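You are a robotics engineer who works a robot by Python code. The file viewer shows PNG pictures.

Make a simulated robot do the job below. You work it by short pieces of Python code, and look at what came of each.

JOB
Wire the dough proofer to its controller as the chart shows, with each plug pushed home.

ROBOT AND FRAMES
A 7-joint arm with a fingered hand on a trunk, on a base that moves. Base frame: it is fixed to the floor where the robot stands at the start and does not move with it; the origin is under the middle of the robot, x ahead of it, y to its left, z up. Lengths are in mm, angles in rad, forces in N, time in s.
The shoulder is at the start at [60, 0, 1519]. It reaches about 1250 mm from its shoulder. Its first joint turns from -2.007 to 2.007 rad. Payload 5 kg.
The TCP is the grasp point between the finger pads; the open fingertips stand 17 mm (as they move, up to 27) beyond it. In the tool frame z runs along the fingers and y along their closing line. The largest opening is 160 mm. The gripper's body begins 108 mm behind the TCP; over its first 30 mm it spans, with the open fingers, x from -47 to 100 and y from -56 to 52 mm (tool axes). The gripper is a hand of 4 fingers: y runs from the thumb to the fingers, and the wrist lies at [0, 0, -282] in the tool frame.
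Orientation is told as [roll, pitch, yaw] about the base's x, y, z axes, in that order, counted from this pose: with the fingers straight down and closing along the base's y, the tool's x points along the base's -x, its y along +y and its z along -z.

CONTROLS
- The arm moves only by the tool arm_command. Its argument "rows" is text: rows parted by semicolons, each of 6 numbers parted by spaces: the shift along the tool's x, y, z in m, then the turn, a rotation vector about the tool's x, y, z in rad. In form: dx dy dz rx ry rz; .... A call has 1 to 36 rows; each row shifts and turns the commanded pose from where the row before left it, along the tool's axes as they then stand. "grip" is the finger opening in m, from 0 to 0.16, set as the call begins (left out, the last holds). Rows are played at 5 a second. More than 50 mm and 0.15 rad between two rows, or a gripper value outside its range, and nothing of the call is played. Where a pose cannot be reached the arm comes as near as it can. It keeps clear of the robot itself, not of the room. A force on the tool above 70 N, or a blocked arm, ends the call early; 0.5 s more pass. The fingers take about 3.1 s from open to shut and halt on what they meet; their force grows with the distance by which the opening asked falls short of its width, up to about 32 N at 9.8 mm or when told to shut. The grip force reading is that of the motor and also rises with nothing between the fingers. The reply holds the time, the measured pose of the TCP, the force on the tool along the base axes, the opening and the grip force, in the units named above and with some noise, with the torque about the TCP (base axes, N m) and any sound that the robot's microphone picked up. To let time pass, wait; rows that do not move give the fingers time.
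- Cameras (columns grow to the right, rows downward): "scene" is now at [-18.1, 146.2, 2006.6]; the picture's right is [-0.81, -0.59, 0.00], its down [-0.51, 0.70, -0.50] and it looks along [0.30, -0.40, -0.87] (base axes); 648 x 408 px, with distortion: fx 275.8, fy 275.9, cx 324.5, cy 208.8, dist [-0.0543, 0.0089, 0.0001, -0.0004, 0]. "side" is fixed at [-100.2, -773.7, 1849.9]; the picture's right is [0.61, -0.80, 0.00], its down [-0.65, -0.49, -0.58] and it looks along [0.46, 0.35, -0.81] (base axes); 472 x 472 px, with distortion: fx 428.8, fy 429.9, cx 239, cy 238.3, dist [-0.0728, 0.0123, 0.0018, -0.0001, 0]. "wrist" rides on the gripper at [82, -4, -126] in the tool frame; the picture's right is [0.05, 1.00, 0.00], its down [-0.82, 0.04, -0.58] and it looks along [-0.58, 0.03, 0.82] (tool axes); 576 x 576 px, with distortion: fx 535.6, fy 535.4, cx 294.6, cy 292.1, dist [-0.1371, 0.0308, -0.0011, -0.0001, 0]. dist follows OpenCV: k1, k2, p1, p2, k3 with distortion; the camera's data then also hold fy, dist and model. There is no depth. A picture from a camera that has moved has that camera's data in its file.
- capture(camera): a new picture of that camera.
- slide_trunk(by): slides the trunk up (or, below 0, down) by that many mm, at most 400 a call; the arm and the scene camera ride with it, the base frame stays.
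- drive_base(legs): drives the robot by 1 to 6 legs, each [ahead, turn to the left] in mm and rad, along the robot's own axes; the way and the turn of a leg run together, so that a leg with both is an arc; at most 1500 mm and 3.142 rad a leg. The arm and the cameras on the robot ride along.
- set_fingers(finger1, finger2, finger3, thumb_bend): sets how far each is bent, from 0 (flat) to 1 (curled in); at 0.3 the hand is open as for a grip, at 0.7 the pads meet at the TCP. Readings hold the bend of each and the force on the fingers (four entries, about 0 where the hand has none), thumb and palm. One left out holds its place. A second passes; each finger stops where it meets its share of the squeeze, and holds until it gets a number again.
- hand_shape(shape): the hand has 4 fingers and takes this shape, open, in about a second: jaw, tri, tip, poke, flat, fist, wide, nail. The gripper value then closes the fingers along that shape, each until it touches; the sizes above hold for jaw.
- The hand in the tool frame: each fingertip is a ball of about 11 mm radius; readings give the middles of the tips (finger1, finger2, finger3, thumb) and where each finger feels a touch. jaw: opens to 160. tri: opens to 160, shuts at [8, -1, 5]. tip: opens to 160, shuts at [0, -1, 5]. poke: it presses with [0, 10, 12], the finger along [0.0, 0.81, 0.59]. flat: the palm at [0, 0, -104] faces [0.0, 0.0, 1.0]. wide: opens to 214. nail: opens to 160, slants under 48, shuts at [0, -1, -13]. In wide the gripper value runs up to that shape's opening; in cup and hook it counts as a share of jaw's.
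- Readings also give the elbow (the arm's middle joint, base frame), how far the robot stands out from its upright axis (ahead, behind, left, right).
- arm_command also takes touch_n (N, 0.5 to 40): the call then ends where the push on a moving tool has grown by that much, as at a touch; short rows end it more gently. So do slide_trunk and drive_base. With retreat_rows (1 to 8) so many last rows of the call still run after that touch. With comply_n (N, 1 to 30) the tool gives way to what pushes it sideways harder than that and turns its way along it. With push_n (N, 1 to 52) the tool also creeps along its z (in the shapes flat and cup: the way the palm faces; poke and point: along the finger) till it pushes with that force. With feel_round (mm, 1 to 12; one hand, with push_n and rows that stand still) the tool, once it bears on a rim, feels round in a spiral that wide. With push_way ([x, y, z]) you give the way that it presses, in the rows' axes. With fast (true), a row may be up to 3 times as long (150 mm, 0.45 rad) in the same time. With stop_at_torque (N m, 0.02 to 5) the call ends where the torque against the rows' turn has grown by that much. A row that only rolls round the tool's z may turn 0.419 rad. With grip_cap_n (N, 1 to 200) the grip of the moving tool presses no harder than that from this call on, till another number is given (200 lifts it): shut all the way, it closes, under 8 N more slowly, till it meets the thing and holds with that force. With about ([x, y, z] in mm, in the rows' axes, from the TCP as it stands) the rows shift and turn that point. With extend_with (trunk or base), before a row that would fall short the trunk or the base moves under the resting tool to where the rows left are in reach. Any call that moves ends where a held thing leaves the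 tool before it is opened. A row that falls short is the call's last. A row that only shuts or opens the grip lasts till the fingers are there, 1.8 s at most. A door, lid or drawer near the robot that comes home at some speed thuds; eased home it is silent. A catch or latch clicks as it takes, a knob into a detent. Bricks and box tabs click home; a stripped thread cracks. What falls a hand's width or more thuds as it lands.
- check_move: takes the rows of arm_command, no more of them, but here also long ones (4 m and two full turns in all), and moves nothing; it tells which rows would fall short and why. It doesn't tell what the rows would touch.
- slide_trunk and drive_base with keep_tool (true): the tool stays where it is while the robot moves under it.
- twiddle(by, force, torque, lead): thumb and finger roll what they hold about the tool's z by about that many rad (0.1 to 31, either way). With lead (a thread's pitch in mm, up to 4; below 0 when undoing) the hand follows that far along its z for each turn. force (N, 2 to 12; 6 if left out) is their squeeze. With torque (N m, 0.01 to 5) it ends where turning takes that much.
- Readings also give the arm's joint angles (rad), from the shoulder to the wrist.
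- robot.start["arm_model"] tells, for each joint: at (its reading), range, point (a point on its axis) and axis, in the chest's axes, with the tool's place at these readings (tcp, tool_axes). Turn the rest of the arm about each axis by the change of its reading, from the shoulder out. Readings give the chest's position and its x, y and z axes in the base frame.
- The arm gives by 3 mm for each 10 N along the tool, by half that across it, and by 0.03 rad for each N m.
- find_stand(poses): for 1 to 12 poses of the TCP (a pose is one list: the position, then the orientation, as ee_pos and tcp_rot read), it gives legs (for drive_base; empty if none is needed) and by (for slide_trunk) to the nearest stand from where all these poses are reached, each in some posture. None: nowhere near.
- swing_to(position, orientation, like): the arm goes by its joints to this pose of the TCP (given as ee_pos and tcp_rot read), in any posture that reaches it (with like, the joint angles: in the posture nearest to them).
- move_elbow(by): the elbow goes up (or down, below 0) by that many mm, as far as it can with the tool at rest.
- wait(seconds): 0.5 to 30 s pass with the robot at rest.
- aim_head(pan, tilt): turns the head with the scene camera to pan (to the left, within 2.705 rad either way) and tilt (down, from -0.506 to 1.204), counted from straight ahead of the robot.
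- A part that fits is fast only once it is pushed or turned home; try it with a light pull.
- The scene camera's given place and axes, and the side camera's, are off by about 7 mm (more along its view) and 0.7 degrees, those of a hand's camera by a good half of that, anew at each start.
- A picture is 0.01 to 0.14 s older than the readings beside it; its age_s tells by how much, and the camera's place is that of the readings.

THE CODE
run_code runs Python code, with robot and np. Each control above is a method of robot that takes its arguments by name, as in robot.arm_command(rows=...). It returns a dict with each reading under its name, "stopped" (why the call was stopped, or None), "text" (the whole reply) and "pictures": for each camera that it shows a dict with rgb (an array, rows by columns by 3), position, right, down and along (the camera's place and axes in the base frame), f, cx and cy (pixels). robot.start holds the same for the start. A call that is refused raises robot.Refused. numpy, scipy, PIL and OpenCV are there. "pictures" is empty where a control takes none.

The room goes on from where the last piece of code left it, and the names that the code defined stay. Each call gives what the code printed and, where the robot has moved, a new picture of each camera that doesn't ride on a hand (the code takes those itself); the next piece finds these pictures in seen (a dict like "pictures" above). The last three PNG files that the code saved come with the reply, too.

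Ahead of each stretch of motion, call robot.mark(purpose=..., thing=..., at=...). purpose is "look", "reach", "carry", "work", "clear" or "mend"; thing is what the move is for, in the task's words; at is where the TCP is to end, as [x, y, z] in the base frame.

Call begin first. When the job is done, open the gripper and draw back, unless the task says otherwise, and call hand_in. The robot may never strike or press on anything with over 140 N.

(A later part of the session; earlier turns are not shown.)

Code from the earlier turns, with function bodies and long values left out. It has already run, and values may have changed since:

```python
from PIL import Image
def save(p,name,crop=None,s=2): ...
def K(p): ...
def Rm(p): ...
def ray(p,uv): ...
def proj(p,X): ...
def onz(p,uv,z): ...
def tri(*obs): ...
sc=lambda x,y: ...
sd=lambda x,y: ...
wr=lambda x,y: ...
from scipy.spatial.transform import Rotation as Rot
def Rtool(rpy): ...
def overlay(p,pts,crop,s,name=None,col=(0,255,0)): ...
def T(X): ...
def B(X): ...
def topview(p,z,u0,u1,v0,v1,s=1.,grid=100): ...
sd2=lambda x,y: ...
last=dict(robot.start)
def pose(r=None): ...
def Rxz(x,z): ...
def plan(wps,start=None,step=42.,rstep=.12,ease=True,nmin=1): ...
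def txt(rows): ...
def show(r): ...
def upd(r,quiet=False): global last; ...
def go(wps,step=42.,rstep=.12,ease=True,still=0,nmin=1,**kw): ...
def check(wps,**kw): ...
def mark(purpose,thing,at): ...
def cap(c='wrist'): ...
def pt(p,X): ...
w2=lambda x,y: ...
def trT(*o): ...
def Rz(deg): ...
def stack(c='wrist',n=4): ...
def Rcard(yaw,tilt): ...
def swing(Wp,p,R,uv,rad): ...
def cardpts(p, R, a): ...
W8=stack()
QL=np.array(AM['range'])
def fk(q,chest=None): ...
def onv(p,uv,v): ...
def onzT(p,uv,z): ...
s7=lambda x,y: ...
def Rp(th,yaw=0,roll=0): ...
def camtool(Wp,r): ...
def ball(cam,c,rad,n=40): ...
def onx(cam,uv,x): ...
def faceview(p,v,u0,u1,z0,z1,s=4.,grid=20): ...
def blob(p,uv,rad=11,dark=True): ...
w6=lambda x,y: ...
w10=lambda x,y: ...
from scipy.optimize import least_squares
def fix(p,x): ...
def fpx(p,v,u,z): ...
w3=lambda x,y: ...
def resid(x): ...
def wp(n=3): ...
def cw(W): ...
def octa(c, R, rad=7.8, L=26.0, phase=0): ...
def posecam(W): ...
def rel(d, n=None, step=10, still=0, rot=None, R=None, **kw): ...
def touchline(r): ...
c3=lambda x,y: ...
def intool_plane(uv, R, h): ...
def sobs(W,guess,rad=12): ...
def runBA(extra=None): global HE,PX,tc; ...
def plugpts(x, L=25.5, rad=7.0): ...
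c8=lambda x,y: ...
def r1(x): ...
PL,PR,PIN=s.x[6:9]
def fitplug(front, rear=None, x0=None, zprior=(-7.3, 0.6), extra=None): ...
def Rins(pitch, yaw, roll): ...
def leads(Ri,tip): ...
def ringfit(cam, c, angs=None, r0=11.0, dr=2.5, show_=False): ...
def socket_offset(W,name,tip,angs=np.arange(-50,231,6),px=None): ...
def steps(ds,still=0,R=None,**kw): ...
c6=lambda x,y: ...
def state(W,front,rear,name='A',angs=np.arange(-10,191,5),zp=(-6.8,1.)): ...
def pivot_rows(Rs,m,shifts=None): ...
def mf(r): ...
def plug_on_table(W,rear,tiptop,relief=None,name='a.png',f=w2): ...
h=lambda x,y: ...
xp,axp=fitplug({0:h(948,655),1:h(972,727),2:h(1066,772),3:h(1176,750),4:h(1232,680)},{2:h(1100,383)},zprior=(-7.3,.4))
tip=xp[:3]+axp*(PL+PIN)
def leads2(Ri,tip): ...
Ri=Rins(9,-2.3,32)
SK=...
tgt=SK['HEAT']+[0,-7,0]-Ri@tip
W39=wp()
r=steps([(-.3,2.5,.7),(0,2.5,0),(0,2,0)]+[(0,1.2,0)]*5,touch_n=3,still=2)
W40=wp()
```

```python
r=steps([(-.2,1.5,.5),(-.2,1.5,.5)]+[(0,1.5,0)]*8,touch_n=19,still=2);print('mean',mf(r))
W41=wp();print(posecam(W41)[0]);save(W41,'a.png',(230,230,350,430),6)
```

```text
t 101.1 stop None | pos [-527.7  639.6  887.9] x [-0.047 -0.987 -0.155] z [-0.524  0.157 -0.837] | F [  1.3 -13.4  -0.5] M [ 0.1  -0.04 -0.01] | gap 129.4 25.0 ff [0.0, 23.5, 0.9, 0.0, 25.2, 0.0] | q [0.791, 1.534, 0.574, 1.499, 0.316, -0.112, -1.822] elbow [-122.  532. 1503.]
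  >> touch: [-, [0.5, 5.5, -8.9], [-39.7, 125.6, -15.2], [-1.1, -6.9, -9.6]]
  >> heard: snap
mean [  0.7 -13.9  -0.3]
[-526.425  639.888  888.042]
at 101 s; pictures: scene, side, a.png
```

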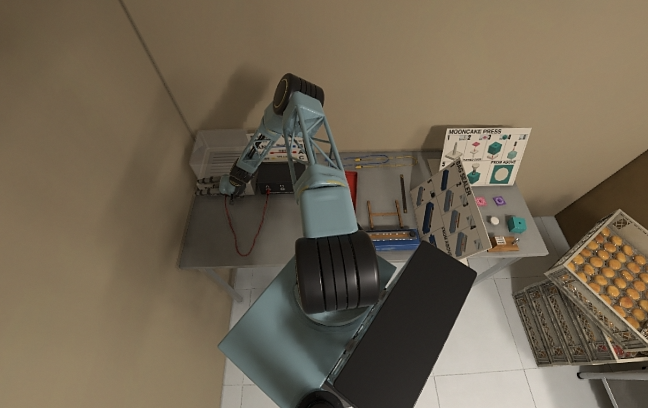

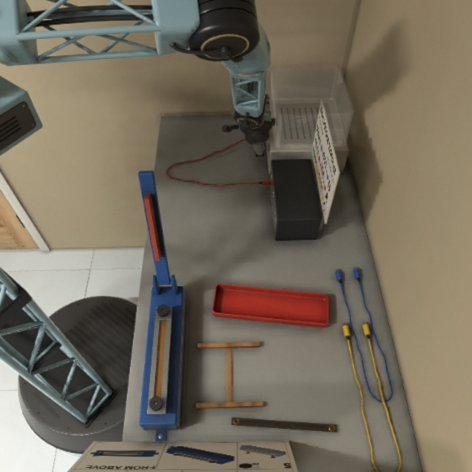

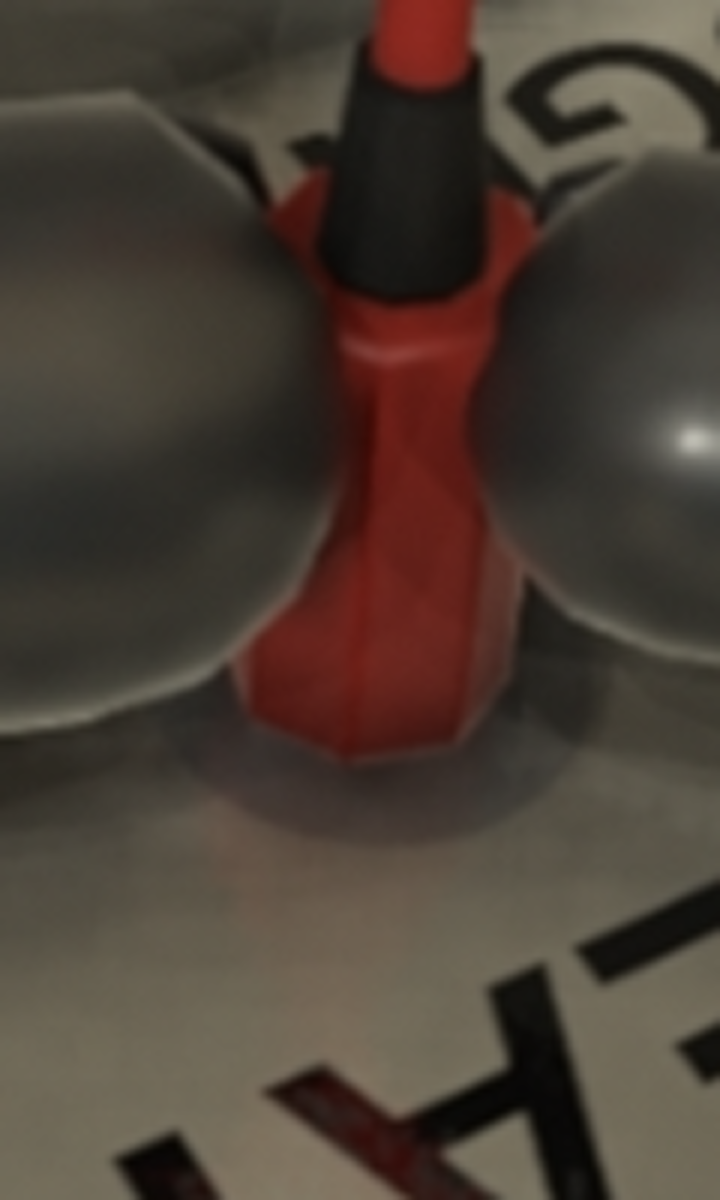

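```python
r=steps([(0,-2.2,0)]*4,still=3);print('mean',mf(r))
W42=wp();print(posecam(W42)[0]);save(W42,'a.png',(230,230,350,430),6)
```

```text
t 102.6 stop None | pos [-525.3  639.3  888.6] x [-0.049 -0.986 -0.158] z [-0.525  0.16  -0.836] | F [-0.3  1.7  0.4] M [-0.01 -0.06  0.07] | gap 128.7 22.9 ff [0.1, 22.3, 0.5, 0.1, 22.6, 0.0] | q [0.794, 1.534, 0.578, 1.508, 0.311, -0.124, -1.82] elbow [-120.  534. 1504.]
  >> touch: [-, [-0.4, 6.5, -8.6], [-39.6, 125.8, -14.9], [-2.3, -6.1, -8.1]]
mean [-0.1  0.6  0.2]
[-524.528  638.411  886.432]
at 103 s; pictures: scene, side, a.png
```

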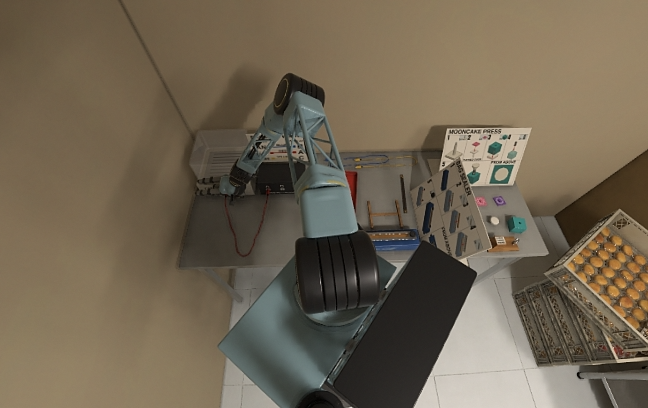

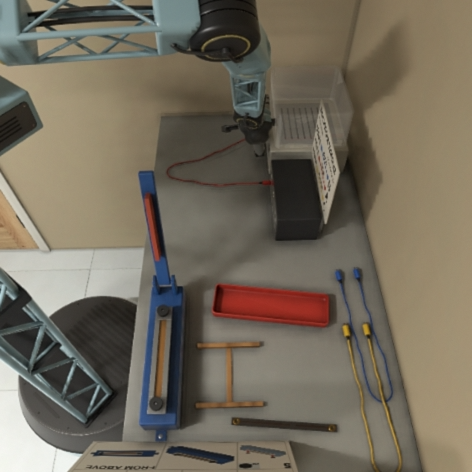

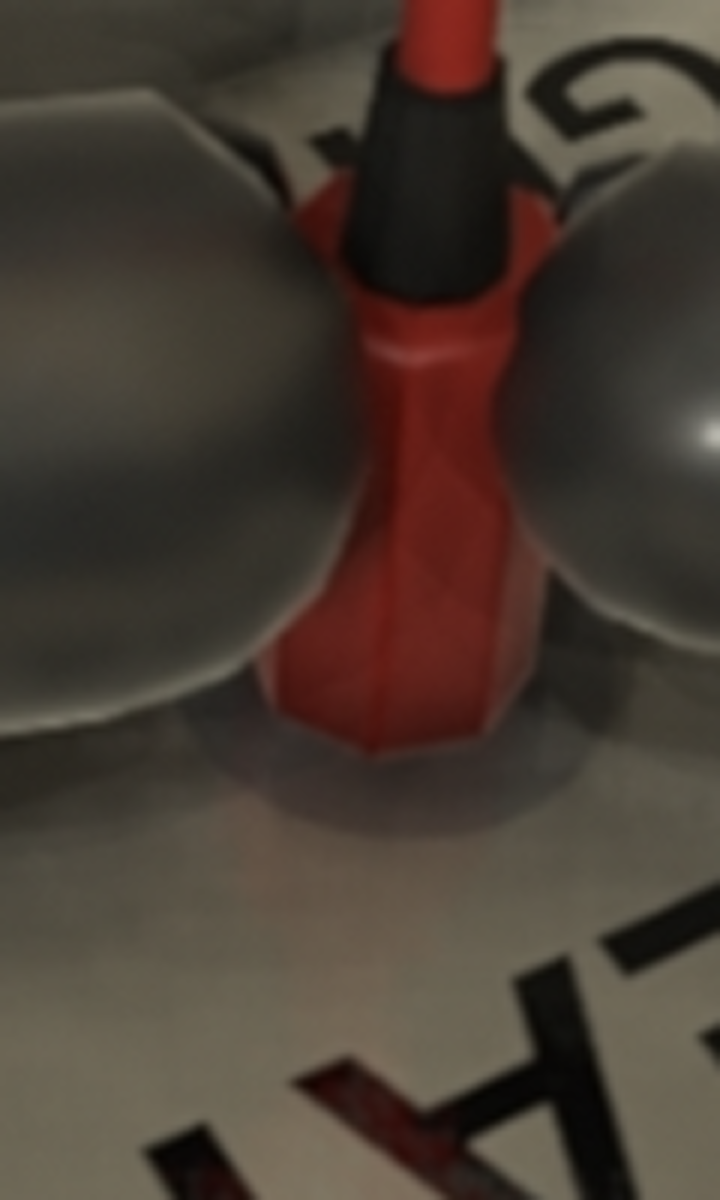

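```python
r=steps([(0,-1.8,0)],still=3);print('mean',mf(r));W43=wp(1)
p,R=pose()
mark('clear','red plug in socket HEAT',p-40*R[:,2]+[0,-28,0])
r=steps([(0,1,0)],grip=0.022,still=2);print(r['fingertips'])
p,R=pose()
r=go([(p-22*R[:,2]+[0,-4,0],R),(p-42*R[:,2]+[0,-28,0],R)],step=16,ease=False)
W44=wp();save(W44,'a.png',None,1.5);save(W43,'b.png',(230,230,350,430),4)
C=cw(W8);print('back edge',[onzT(C,wr(*q),850) for q in((312,692),(440,628),(570,568))])
D=stack('side',6);S=stack('scene',6)
Image.fromarray(np.vstack([topview(D,855,-200,480,640,960,2.2,50),topview(S,855,-200,480,640,960,2.2,50)])).save('c.png')
```

```text
t 103.5 stop None | pos [-525.6  639.   888.5] x [-0.051 -0.987 -0.155] z [-0.526  0.159 -0.835] | F [ 1.5  4.6 -0.7] M [0.01 0.01 0.03] | gap 128.8 20.1 ff [0.1, 18.2, 0.6, 0.0, 20.8, 0.0] | q [0.796, 1.534, 0.579, 1.508, 0.311, -0.127, -1.82] elbow [-120.  531. 1501.]
  >> touch: [-, [-0.5, 7.2, -9.2], [-40.5, 123.9, -14.5], [-3.2, -6.2, -6.7]]
mean [ 1.7  3.8 -0.6]
t 104.6 stop None | pos [-527.1  638.1  888.9] x [-0.049 -0.987 -0.155] z [-0.527  0.158 -0.835] | F [ 0.3  0.2 -0.2] M [ 0.01  0.01 -0.03] | gap 17.9 0.0 ff [0.0, 0.0, 0.0, 0.1, 0.1, 0.0] | q [0.792, 1.532, 0.579, 1.51, 0.311, -0.126, -1.819] elbow [-123.  534. 1503.]
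[[29.3, 125.7, -16.5], [-0.6, 21.4, -12.0], [-29.9, 123.8, -14.6], [-0.6, -22.1, -14.4]]
t 105.9 stop None | pos [-502.9  603.2  923.2] x [-0.051 -0.986 -0.157] z [-0.526  0.16  -0.835] | F [-0.4 -0.5  0.2] M [-0.02  0.01  0.01] | gap 22.3 0.1 ff [0.0, 0.0, 0.0, 0.0, 0.0, 0.0] | q [0.855, 1.466, 0.606, 1.681, 0.281, -0.213, -1.803] elbow [ -91.  536. 1538.]
back edge [array([475.999, 927.34 , 850.   ]), array([348.248, 915.086, 850.   ]), array([196.736, 910.988, 850.   ])]
at 106 s; pictures: scene, side, a.png, b.png, c.png
```

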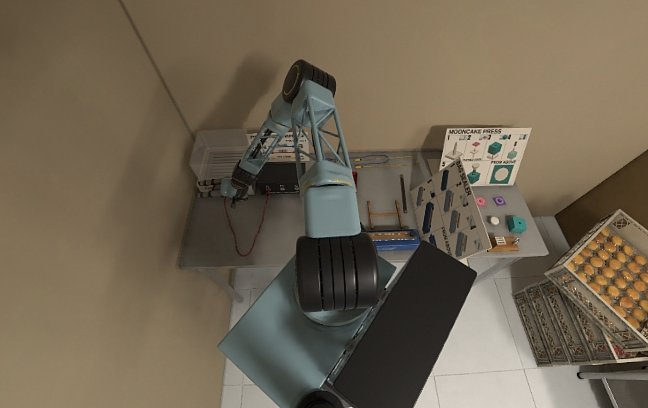

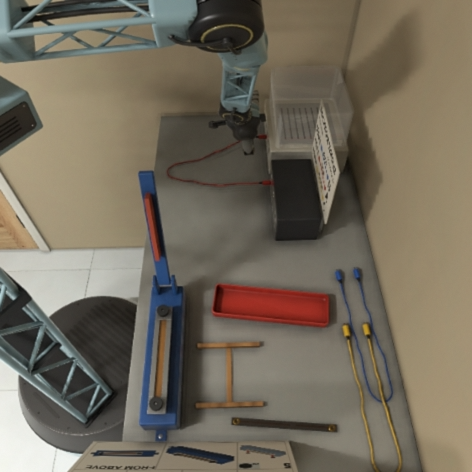

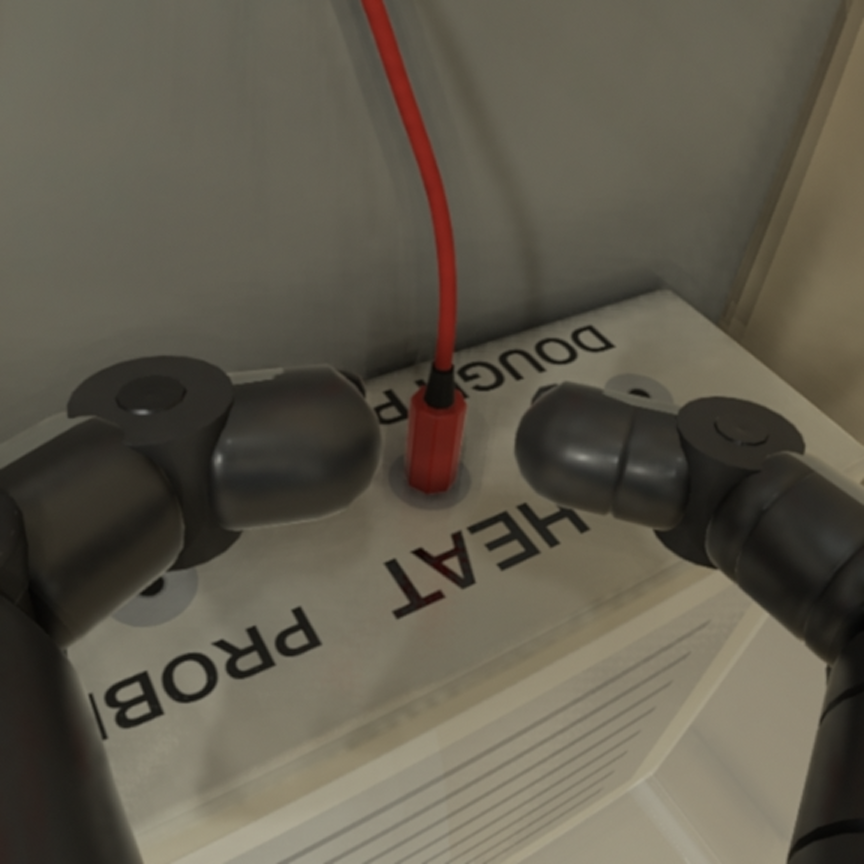

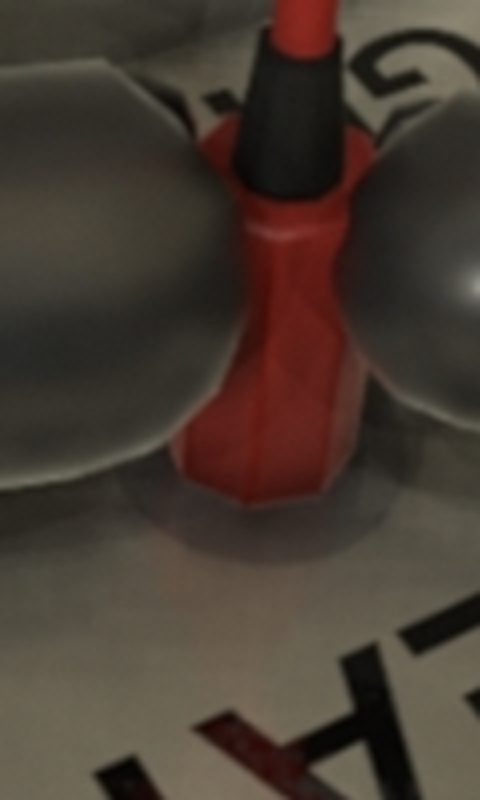

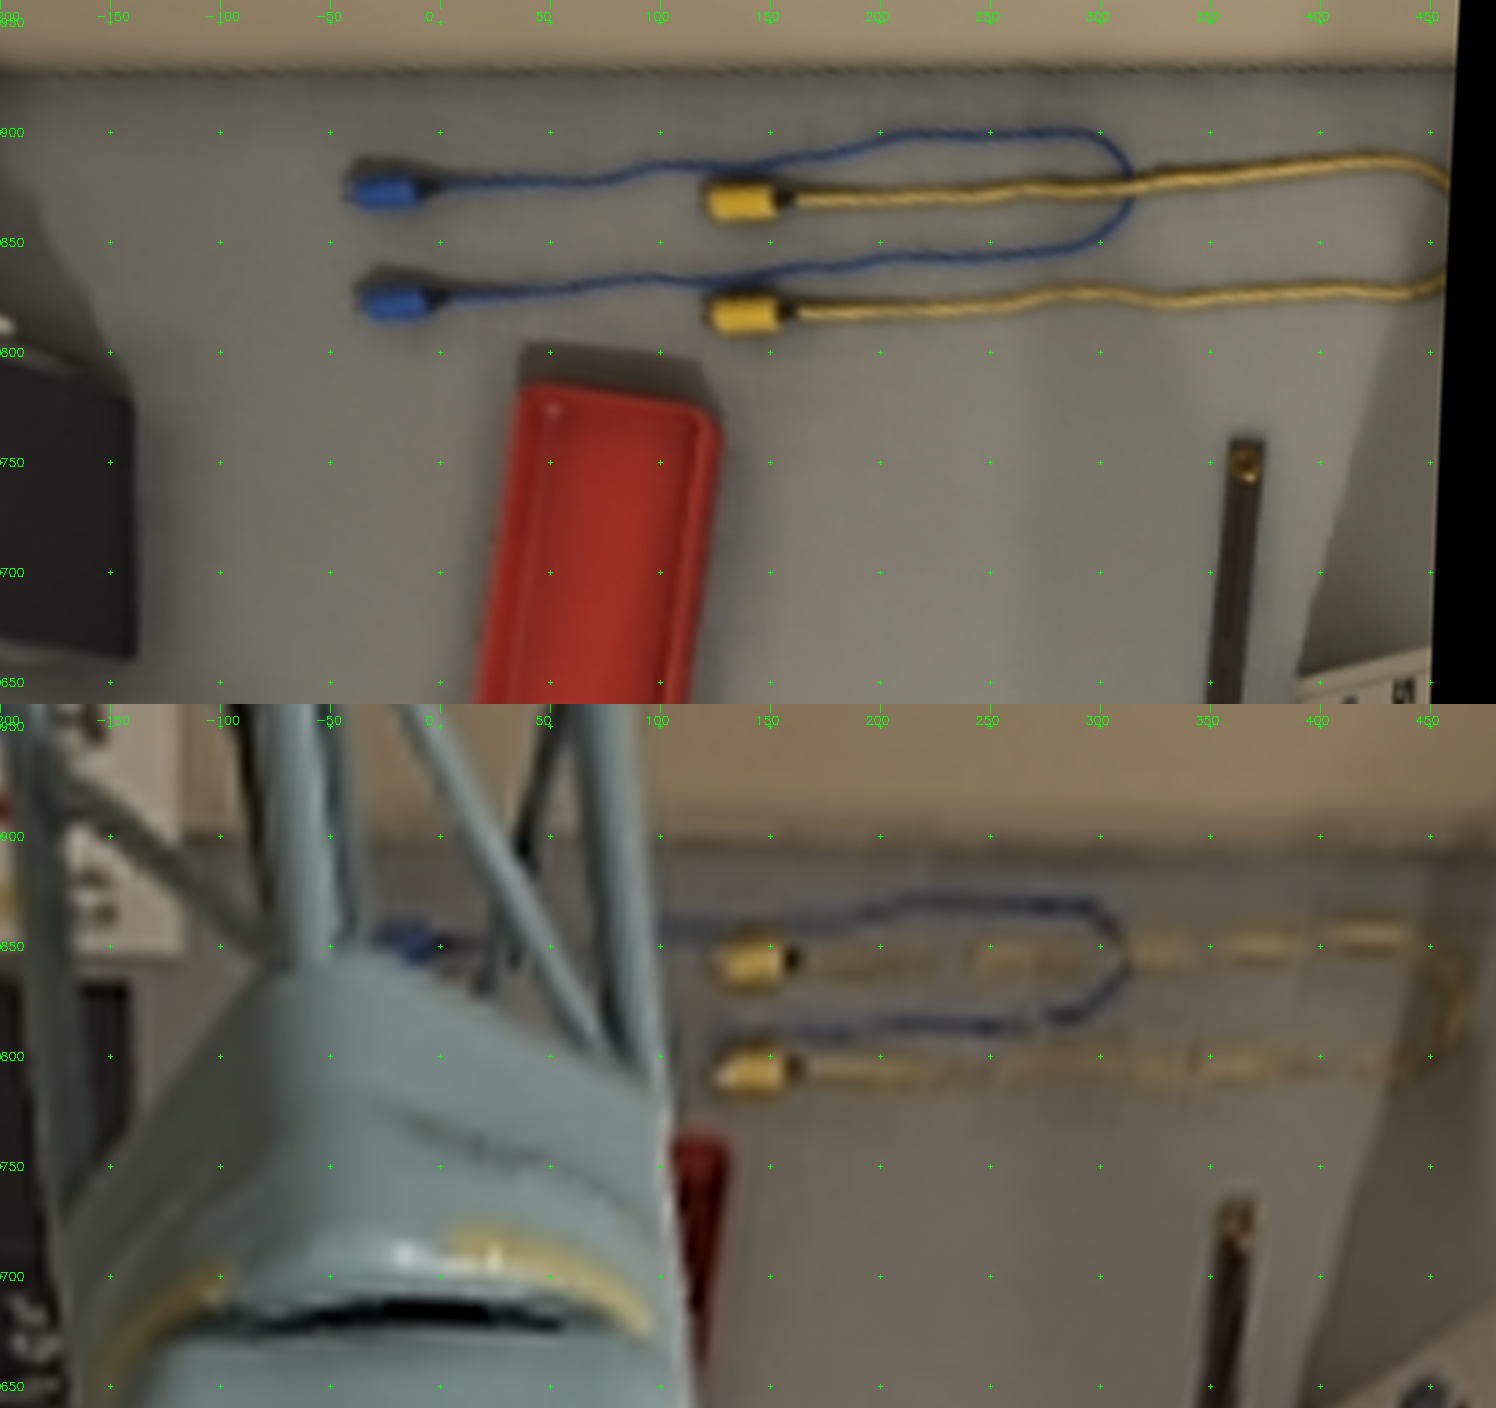

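```python
def ik(p,R,q0,chest=None,w=.02,lim=.03):
    def f(q):
        a,b,_=fk(q,chest)
        return np.r_[(a-p)/100,Rot.from_matrix(b.T@R).as_rotvec()*3,w*(q-q0)]
    s=least_squares(f,np.clip(q0,QL[:,0]+lim+1e-3,QL[:,1]-lim-1e-3),bounds=(QL[:,0]+lim,QL[:,1]-lim))
    a,b,pts=fk(s.x,chest)
    return s.x,np.linalg.norm(a-p),Rot.from_matrix(b.T@R).magnitude(),pts
q0=np.array(last['joint angles'])
for nm,p_ in(('blue',(-4,818,850)),('yellow',(158,812,850))):
  for dz in(0,-150):
    ch=np.array(last['chest position'])+[0,0,dz]
    for g in([1.3,1.4,.6,1.2,-.3,.3,-2.6],[1.3,1.4,1.2,1.2,-1,.3,-2.6],[1.3,1.4,0,1.2,-2,.3,-1.5],[1.3,1.4,0,1.2,1.5,-.3,1.5]):
        q,e,er,pts=ik(np.array(p_,float),Rp(10,90),np.array(g,float),ch)
        print(nm,dz,q,round(e,1),round(er,3),'elbow',pts[3].round(0))
wps=[((-330,580,1000),Rp(10,15,10)),((-90,640,1010),Rp(10,60,0)),((-10,780,930),Rp(10,88)),((-4,818,850),Rp(10,92))]
check(wps)
```

```text
blue 0 [ 1.305  1.632  0.579  1.024 -0.701  0.683 -2.972] 0.0 0.0 elbow [ 129.  501. 1454.]
blue 0 [ 1.406  1.717  0.815  1.024 -1.042  0.791 -2.836] 0.0 0.0 elbow [ 165.  480. 1419.]
blue 0 [ 1.444  1.761  0.918  1.024 -1.175  0.847 -2.798] 0.0 0.0 elbow [ 177.  469. 1401.]
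blue 0 [ 1.411  1.721  0.827  1.024  2.083 -0.797  0.311] 0.0 0.0 elbow [ 167.  478. 1417.]
blue -150 [ 1.314  1.339  0.518  1.274 -0.543  0.688 -2.972] 0.0 0.0 elbow [ 134.  498. 1449.]
blue -150 [ 1.476  1.469  0.841  1.275 -0.995  0.843 -2.742] 0.0 0.0 elbow [ 200.  472. 1393.]
blue -150 [ 1.521  1.525  0.949  1.275 -1.127  0.912 -2.692] 0.0 0.0 elbow [ 218.  463. 1369.]
blue -150 [ 1.484  1.479  0.861  1.275  2.122 -0.855  0.41 ] 0.0 0.0 elbow [ 204.  471. 1389.]
yellow 0 [ 1.686  1.942  1.297  0.932 -1.558  1.097 -2.972] 4.8 0.026 elbow [ 252.  391. 1329.]
yellow 0 [ 1.687  1.945  1.303  0.932 -1.564  1.1   -2.972] 4.8 0.026 elbow [ 251.  390. 1328.]
yellow 0 [ 1.687  1.945  1.302  0.932 -1.563  1.1   -2.972] 4.8 0.026 elbow [ 252.  390. 1328.]
yellow 0 [ 1.563  1.76   0.856  0.88   2.136 -0.891  0.026] 0.0 0.0 elbow [ 228.  438. 1400.]
yellow -150 [ 1.67   1.54   0.935  1.158 -1.048  0.971 -2.972] 0.0 0.0 elbow [ 278.  419. 1361.]
yellow -150 [ 1.67   1.541  0.936  1.158 -1.049  0.972 -2.972] 0.0 0.0 elbow [ 278.  419. 1361.]
yellow -150 [ 1.683  1.558  0.972  1.158 -1.091  0.992 -2.958] 0.0 0.0 elbow [ 282.  415. 1353.]
yellow -150 [ 1.648  1.513  0.878  1.158  2.162 -0.939  0.145] 0.0 0.0 elbow [ 271.  425. 1372.]
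20 every row is in reach
fingertips at the last pose, as now bent (base frame): [[411.0, -562.0, 861.0], [501.0, -619.0, 862.0], [456.0, -523.0, 871.0], [530.0, -655.0, 865.0]]
at 106 s; pictures: scene, side
```

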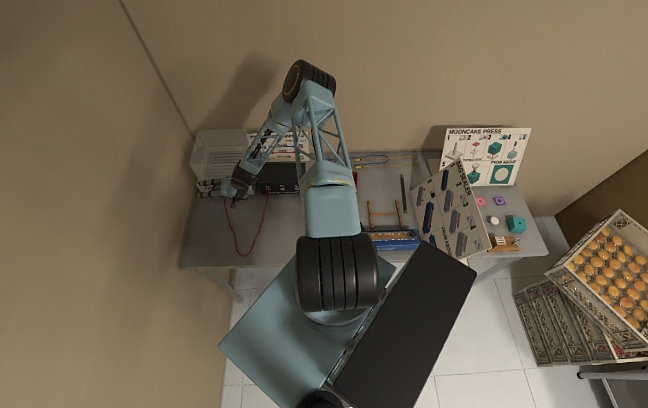

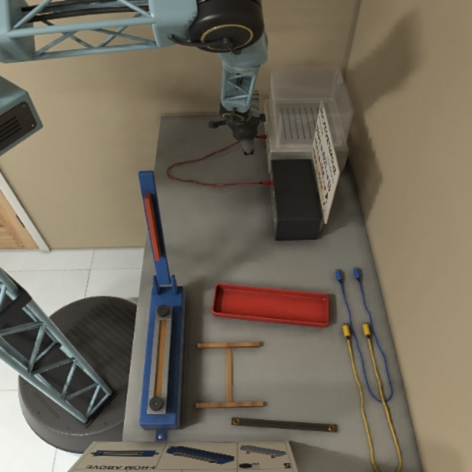

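```python
mark('reach','blue lead, first plug',(-3,812,850))
wps=[((-330,580,1000),Rp(10,12,12)),((-85,630,1010),Rp(10,55,0)),((-10,770,945),Rp(10,80)),((-2,808,895),Rp(10,84))]
check(wps)
r=go(wps,step=44,still=1);print(r['fingertips'])
W45=wp();print(posecam(W45)[0]);save(W45,'a.png',None,2)
```

```text
19 every row is in reach
fingertips at the last pose, as now bent (base frame): [[415.0, -542.0, 906.0], [495.0, -611.0, 908.0], [465.0, -509.0, 916.0], [520.0, -650.0, 911.0]]
t 110.7 stop None | pos [ -3.3 808.1 896. ] x [ 0.98  -0.104 -0.17 ] z [-0.169  0.019 -0.985] | F [-0.5 -0.3  0.2] M [-0.05  0.   -0.02] | gap 22.3 0.1 ff [0.0, 0.0, 0.0, 0.0, 0.1, 0.1] | q [1.302, 1.503, 0.506, 1.183, -0.627, 0.604, -2.848] elbow [ 132.  504. 1519.]
[[29.5, 123.5, -15.0], [0.4, 22.0, -10.9], [-29.7, 123.3, -14.0], [0.1, -23.7, -14.0]]
[ -4.146 807.532 895.275]
at 111 s; pictures: scene, side, a.png
```

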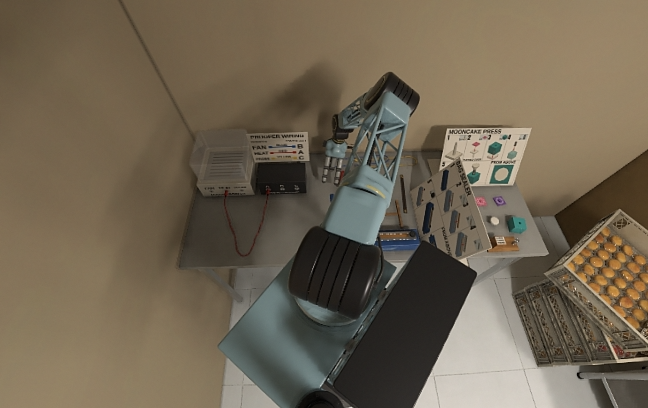

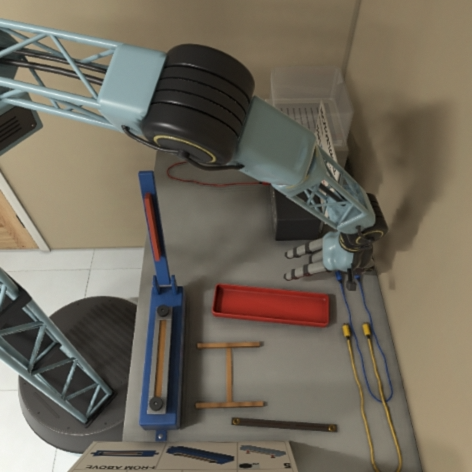

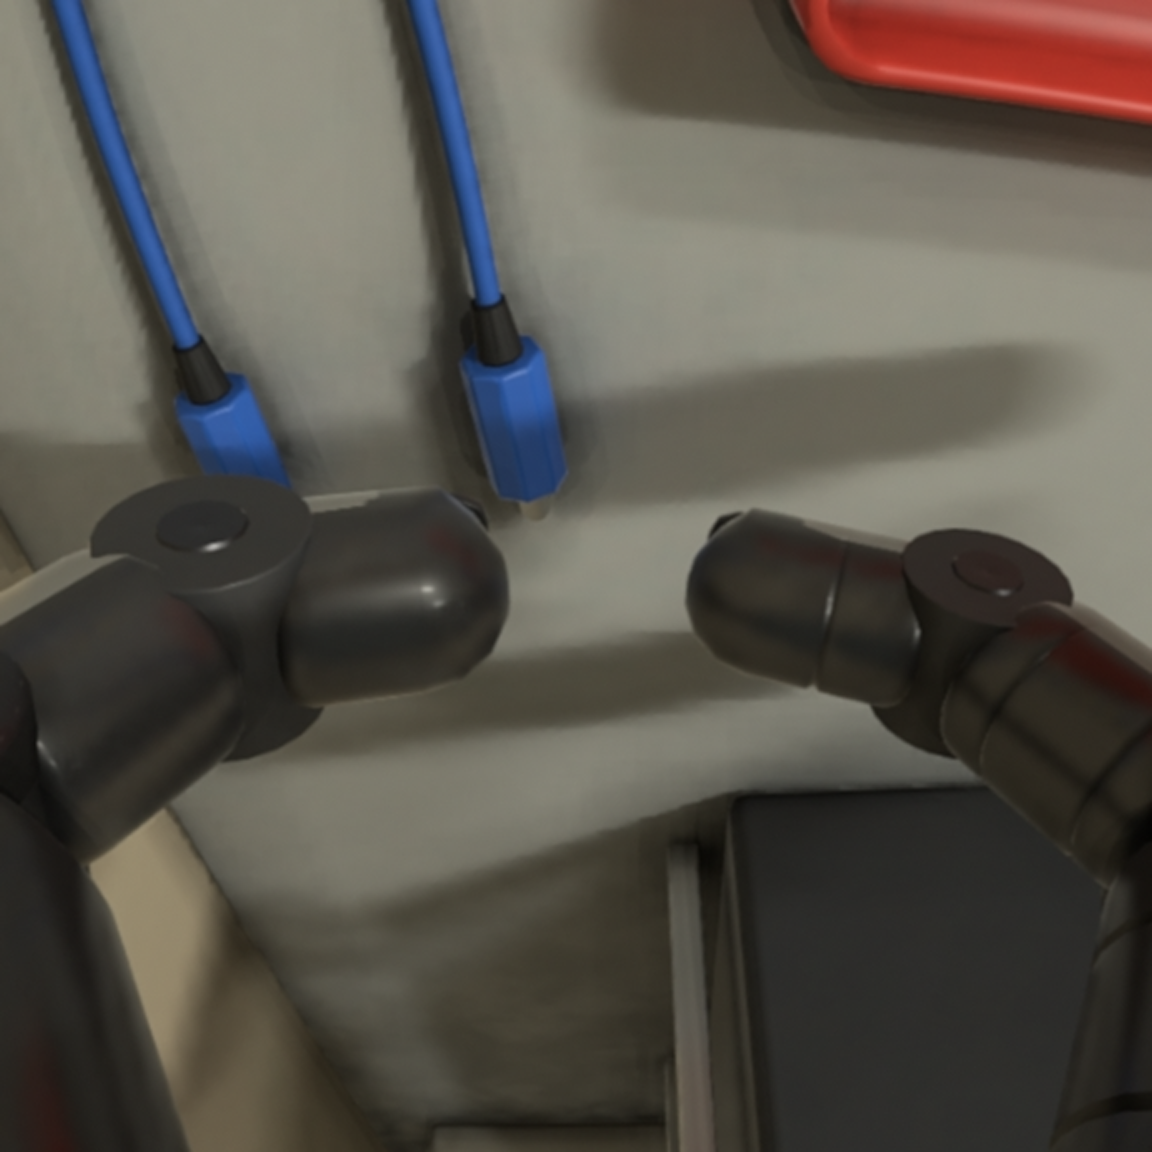

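```python
a,hd=plug_on_table(W45,(502,358),(538,520),(487,303))
C=cw(W45)
print('back plug rear',onzT(C,w2(211,395),857),onzT(C,w2(188,344),857))
print('table edge',[onzT(C,w2(*q),850).round(1) for q in((0,512),(170,810),(250,940),(375,1145))])
print('tray rim',[onzT(C,w2(*q),872).round(1) for q in((850,75),(1150,122),(815,30))],'tray foot',onzT(C,w2(790,0),852))
print('controller',onzT(C,w2(733,797),850),onzT(C,w2(975,787),850))
Image.fromarray(topview(C,857,-160,100,660,940,3,20)).save('b.png')
```

```text
rear [  1.566 821.921 857.   ] tip [-31.492 818.721 859.4  ] len 33.3 heading 95.9
back plug rear [ -2.756 871.772 857.   ] [  7.403 872.713 857.   ]
table edge [array([-32.1, 927. , 850. ]), array([-138.7,  927.5,  850. ]), array([-214.9,  927.6,  850. ]), array([-432.5,  931.6,  850. ])]
tray rim [array([ 50.2, 773.8, 872. ]), array([ 44.2, 734.4, 872. ]), array([ 55.7, 778.5, 872. ])] tray foot [ 53.497 778.455 852.   ]
controller [-137.015  777.703  850.   ] [-136.73   714.819  850.   ]
at 111 s; pictures: a.png, b.png
```

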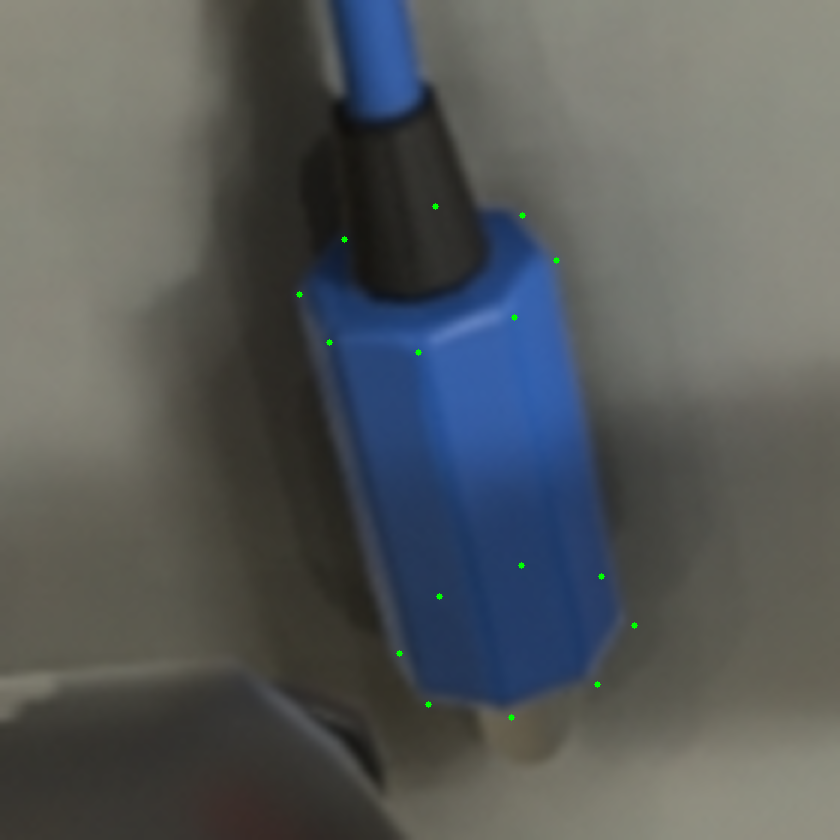

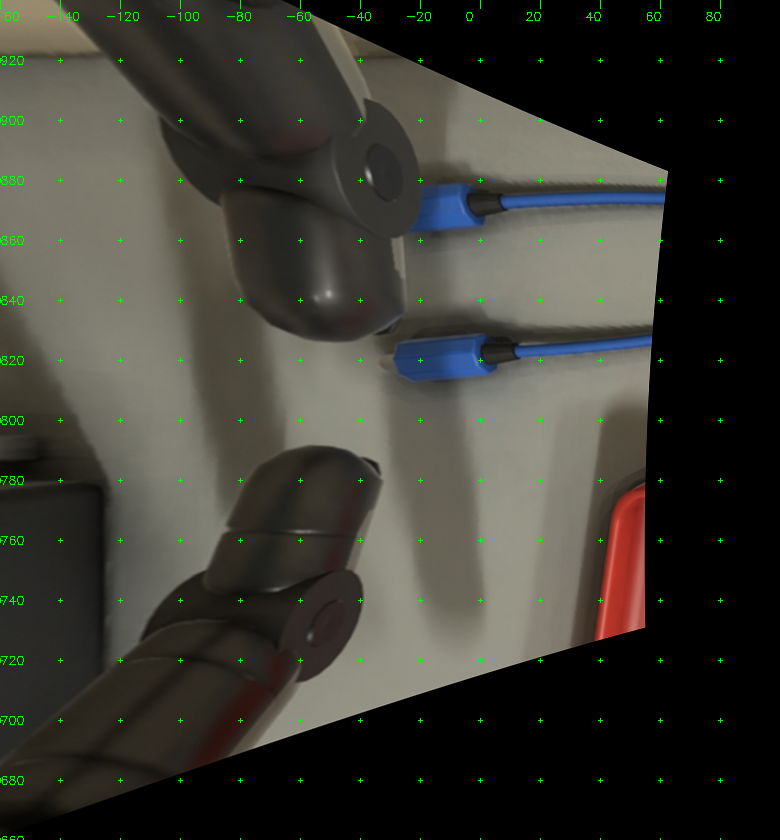

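```python
r=steps([(.3,5,-10),(.3,4,-10),(0,1.3,-8),(0,0,-6),(0,0,-5),(0,-1.5,-1.5),(0,-1.5,-1.5),(0,-1.3,-1.5)]+[(0,0,-1.5)]*4,touch_n=4);print(r['fingertips'])
W46=wp();print(posecam(W46)[0]);save(W46,'a.png',(60,150,460,480),3)
```

```text
t 114.4 stop stopped in row 12: the force on the tool changed by as much as was asked; the commanded pose now lies on the row's line, as far along as the tool got | pos [ -5.2 815.1 850.2] x [ 0.98  -0.105 -0.168] z [-0.167  0.016 -0.986] | F [0.5 0.1 1.1] M [-0.13  0.03  0.  ] | gap 21.9 0.0 ff [1.0, 0.7, 0.0, 0.1, 0.1, 0.0] | q [1.283, 1.602, 0.511, 1.061, -0.627, 0.625, -2.885] elbow [ 117.  505. 1468.]
  >> touch: [[31.9, 123.2, -4.8], [5.6, 14.8, -0.4], -, -]
[[29.5, 123.5, -15.0], [0.6, 20.4, -11.8], [-29.7, 123.3, -14.0], [0.1, -23.7, -14.0]]
[ -2.919 814.775 849.175]
at 114 s; pictures: scene, side, a.png
```

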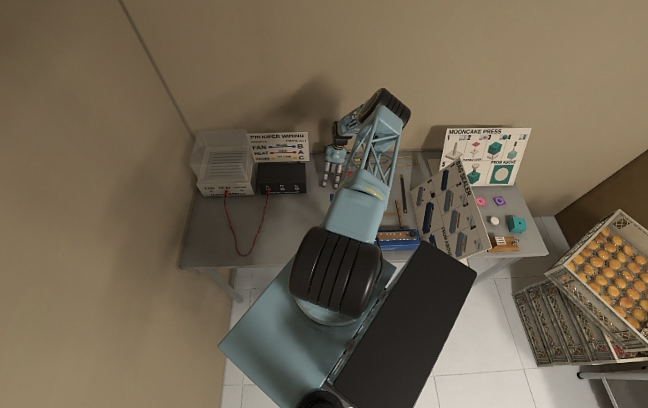

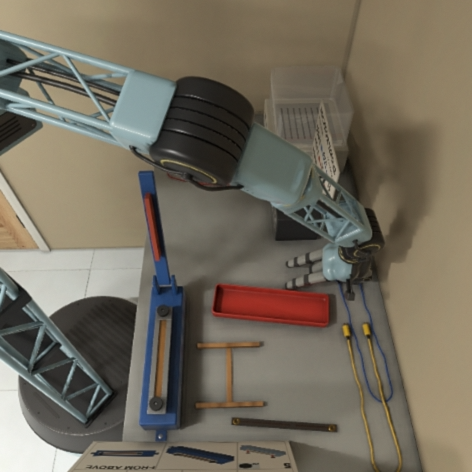

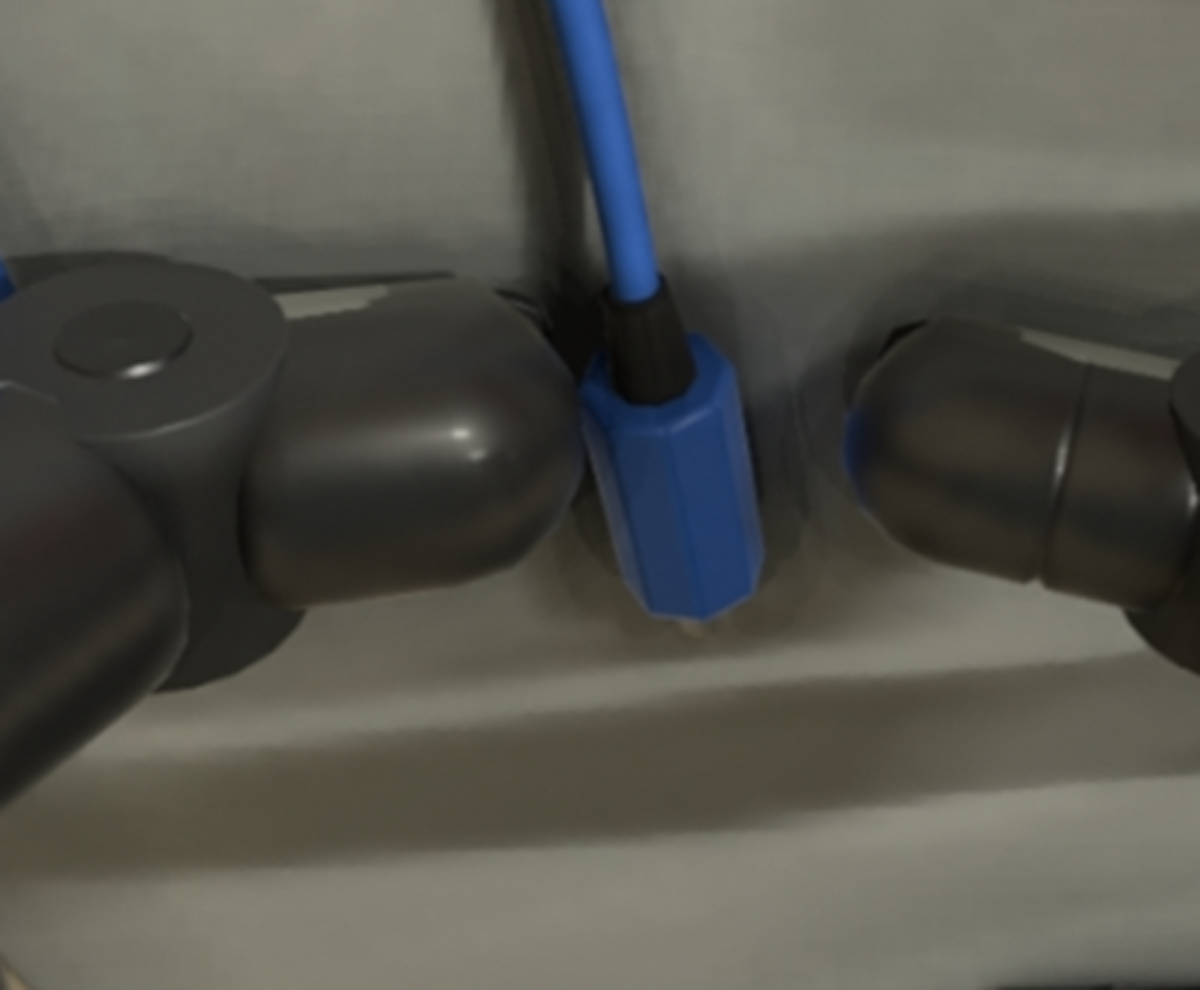

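```python
p,R=pose()
Rs=[Rz(k*1.7)@R for k in range(4)]
rows=pivot_rows(Rs,np.array([0,-2,-12.]),[(-.35,0,0)]*3)+[np.zeros(6)]*3
r=upd(robot.arm_command(rows=txt(rows),grip=0.0,grip_cap_n=6,push_n=5));print(r['fingertips'])
W47=wp(2);save(W47,'a.png',(230,230,350,410),6)
```

```text
t 116.1 stop None | pos [ -4.6 812.1 850.9] x [ 0.986 -0.019 -0.163] z [-0.164 -0.024 -0.986] | F [ 0.5 -3.5  7.3] M [-0.77 -0.1   0.01] | gap 7.8 6.0 ff [5.4, 4.0, 1.2, 0.1, 4.0, 0.0] | q [1.278, 1.62, 0.532, 1.025, -0.641, 0.689, -2.972] elbow [ 119.  505. 1461.]
  >> touch: [[32.1, 119.2, -2.0], [0.8, 5.2, -9.5], [-29.4, 108.2, 8.2], [2.7, -7.7, -12.0]]
[[29.8, 118.9, -9.4], [0.3, 12.6, -12.4], [-29.4, 108.0, -1.2], [0.0, -17.5, -14.0]]
at 116 s; pictures: scene, side, a.png
```

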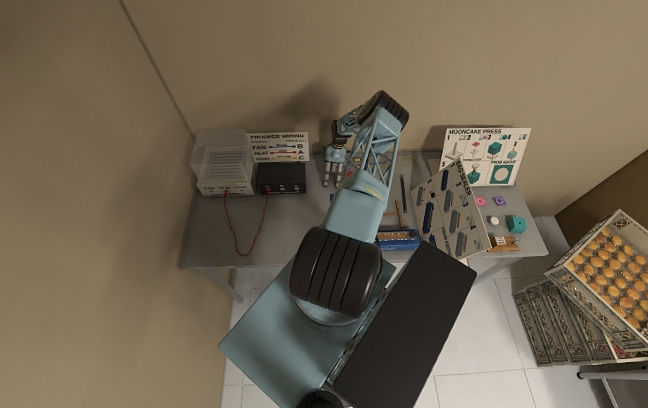

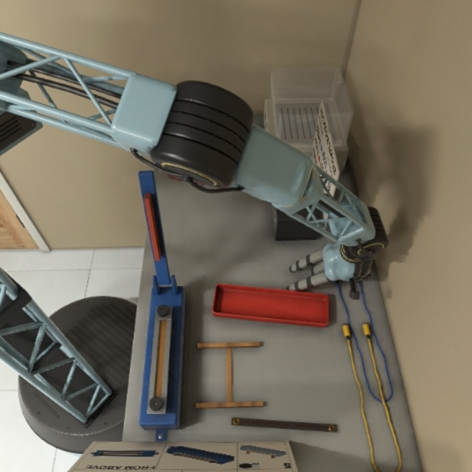

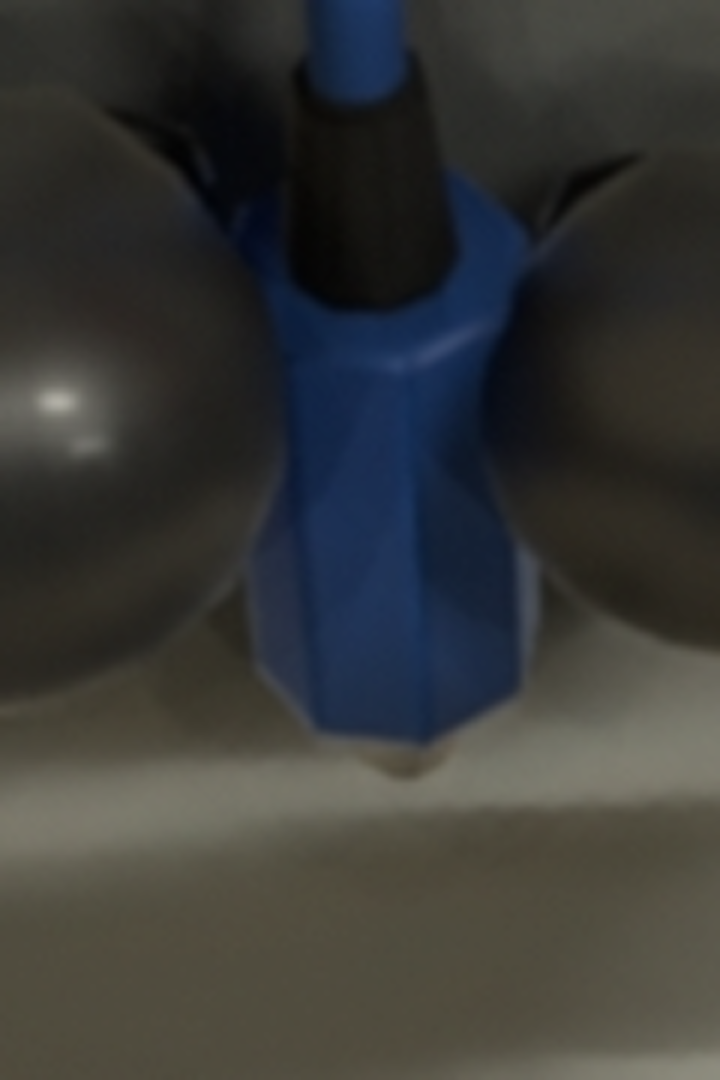

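```python
mark('carry','blue lead, first plug to socket B',(-250,640,888))
r=steps([(0,0,6),(0,-1,9),(-1,-3,12),(-3,-6,15),(-4,-9,17),(-4,-10,16)],grip_cap_n=32);print(r['fingertips'])
r=upd(robot.set_fingers(finger1=0.0,finger3=0.0))
W48=wp();print(posecam(W48)[0]);save(W48,'a.png',(230,230,350,410),6)
```

```text
t 118.0 stop None | pos [-17.6 783.2 921.7] x [ 0.985 -0.013 -0.17 ] z [-0.17   0.002 -0.985] | F [-0.2 -0.5 -0.1] M [0.01 0.01 0.  ] | gap 4.7 32.6 ff [0.0, 27.1, 0.0, 0.0, 26.0, 0.1] | q [1.337, 1.447, 0.546, 1.307, -0.721, 0.595, -2.838] elbow [ 146.  499. 1548.]
  >> touch: [-, [-1.0, 5.2, -9.2], -, [0.4, -7.0, -10.6]]
[[30.4, 107.6, -0.1], [-0.3, 12.3, -11.2], [-30.6, 94.6, 5.2], [-0.5, -15.4, -14.2]]
t 118.9 stop None | pos [-17.7 783.1 921.7] x [ 0.985 -0.013 -0.17 ] z [-0.17   0.001 -0.985] | F [-0.6 -0.1  0.2] M [-0.    0.01  0.  ] | gap 120.8 27.5 ff [0.0, 27.4, 0.0, 0.0, 26.3, 0.1] | q [1.337, 1.447, 0.548, 1.306, -0.719, 0.599, -2.84] elbow [ 146.  499. 1548.]
  >> touch: [-, [-1.4, 5.0, -9.3], -, [-0.2, -6.7, -10.8]]
[-17.658 781.8   922.171]
at 119 s; pictures: scene, side, a.png
```

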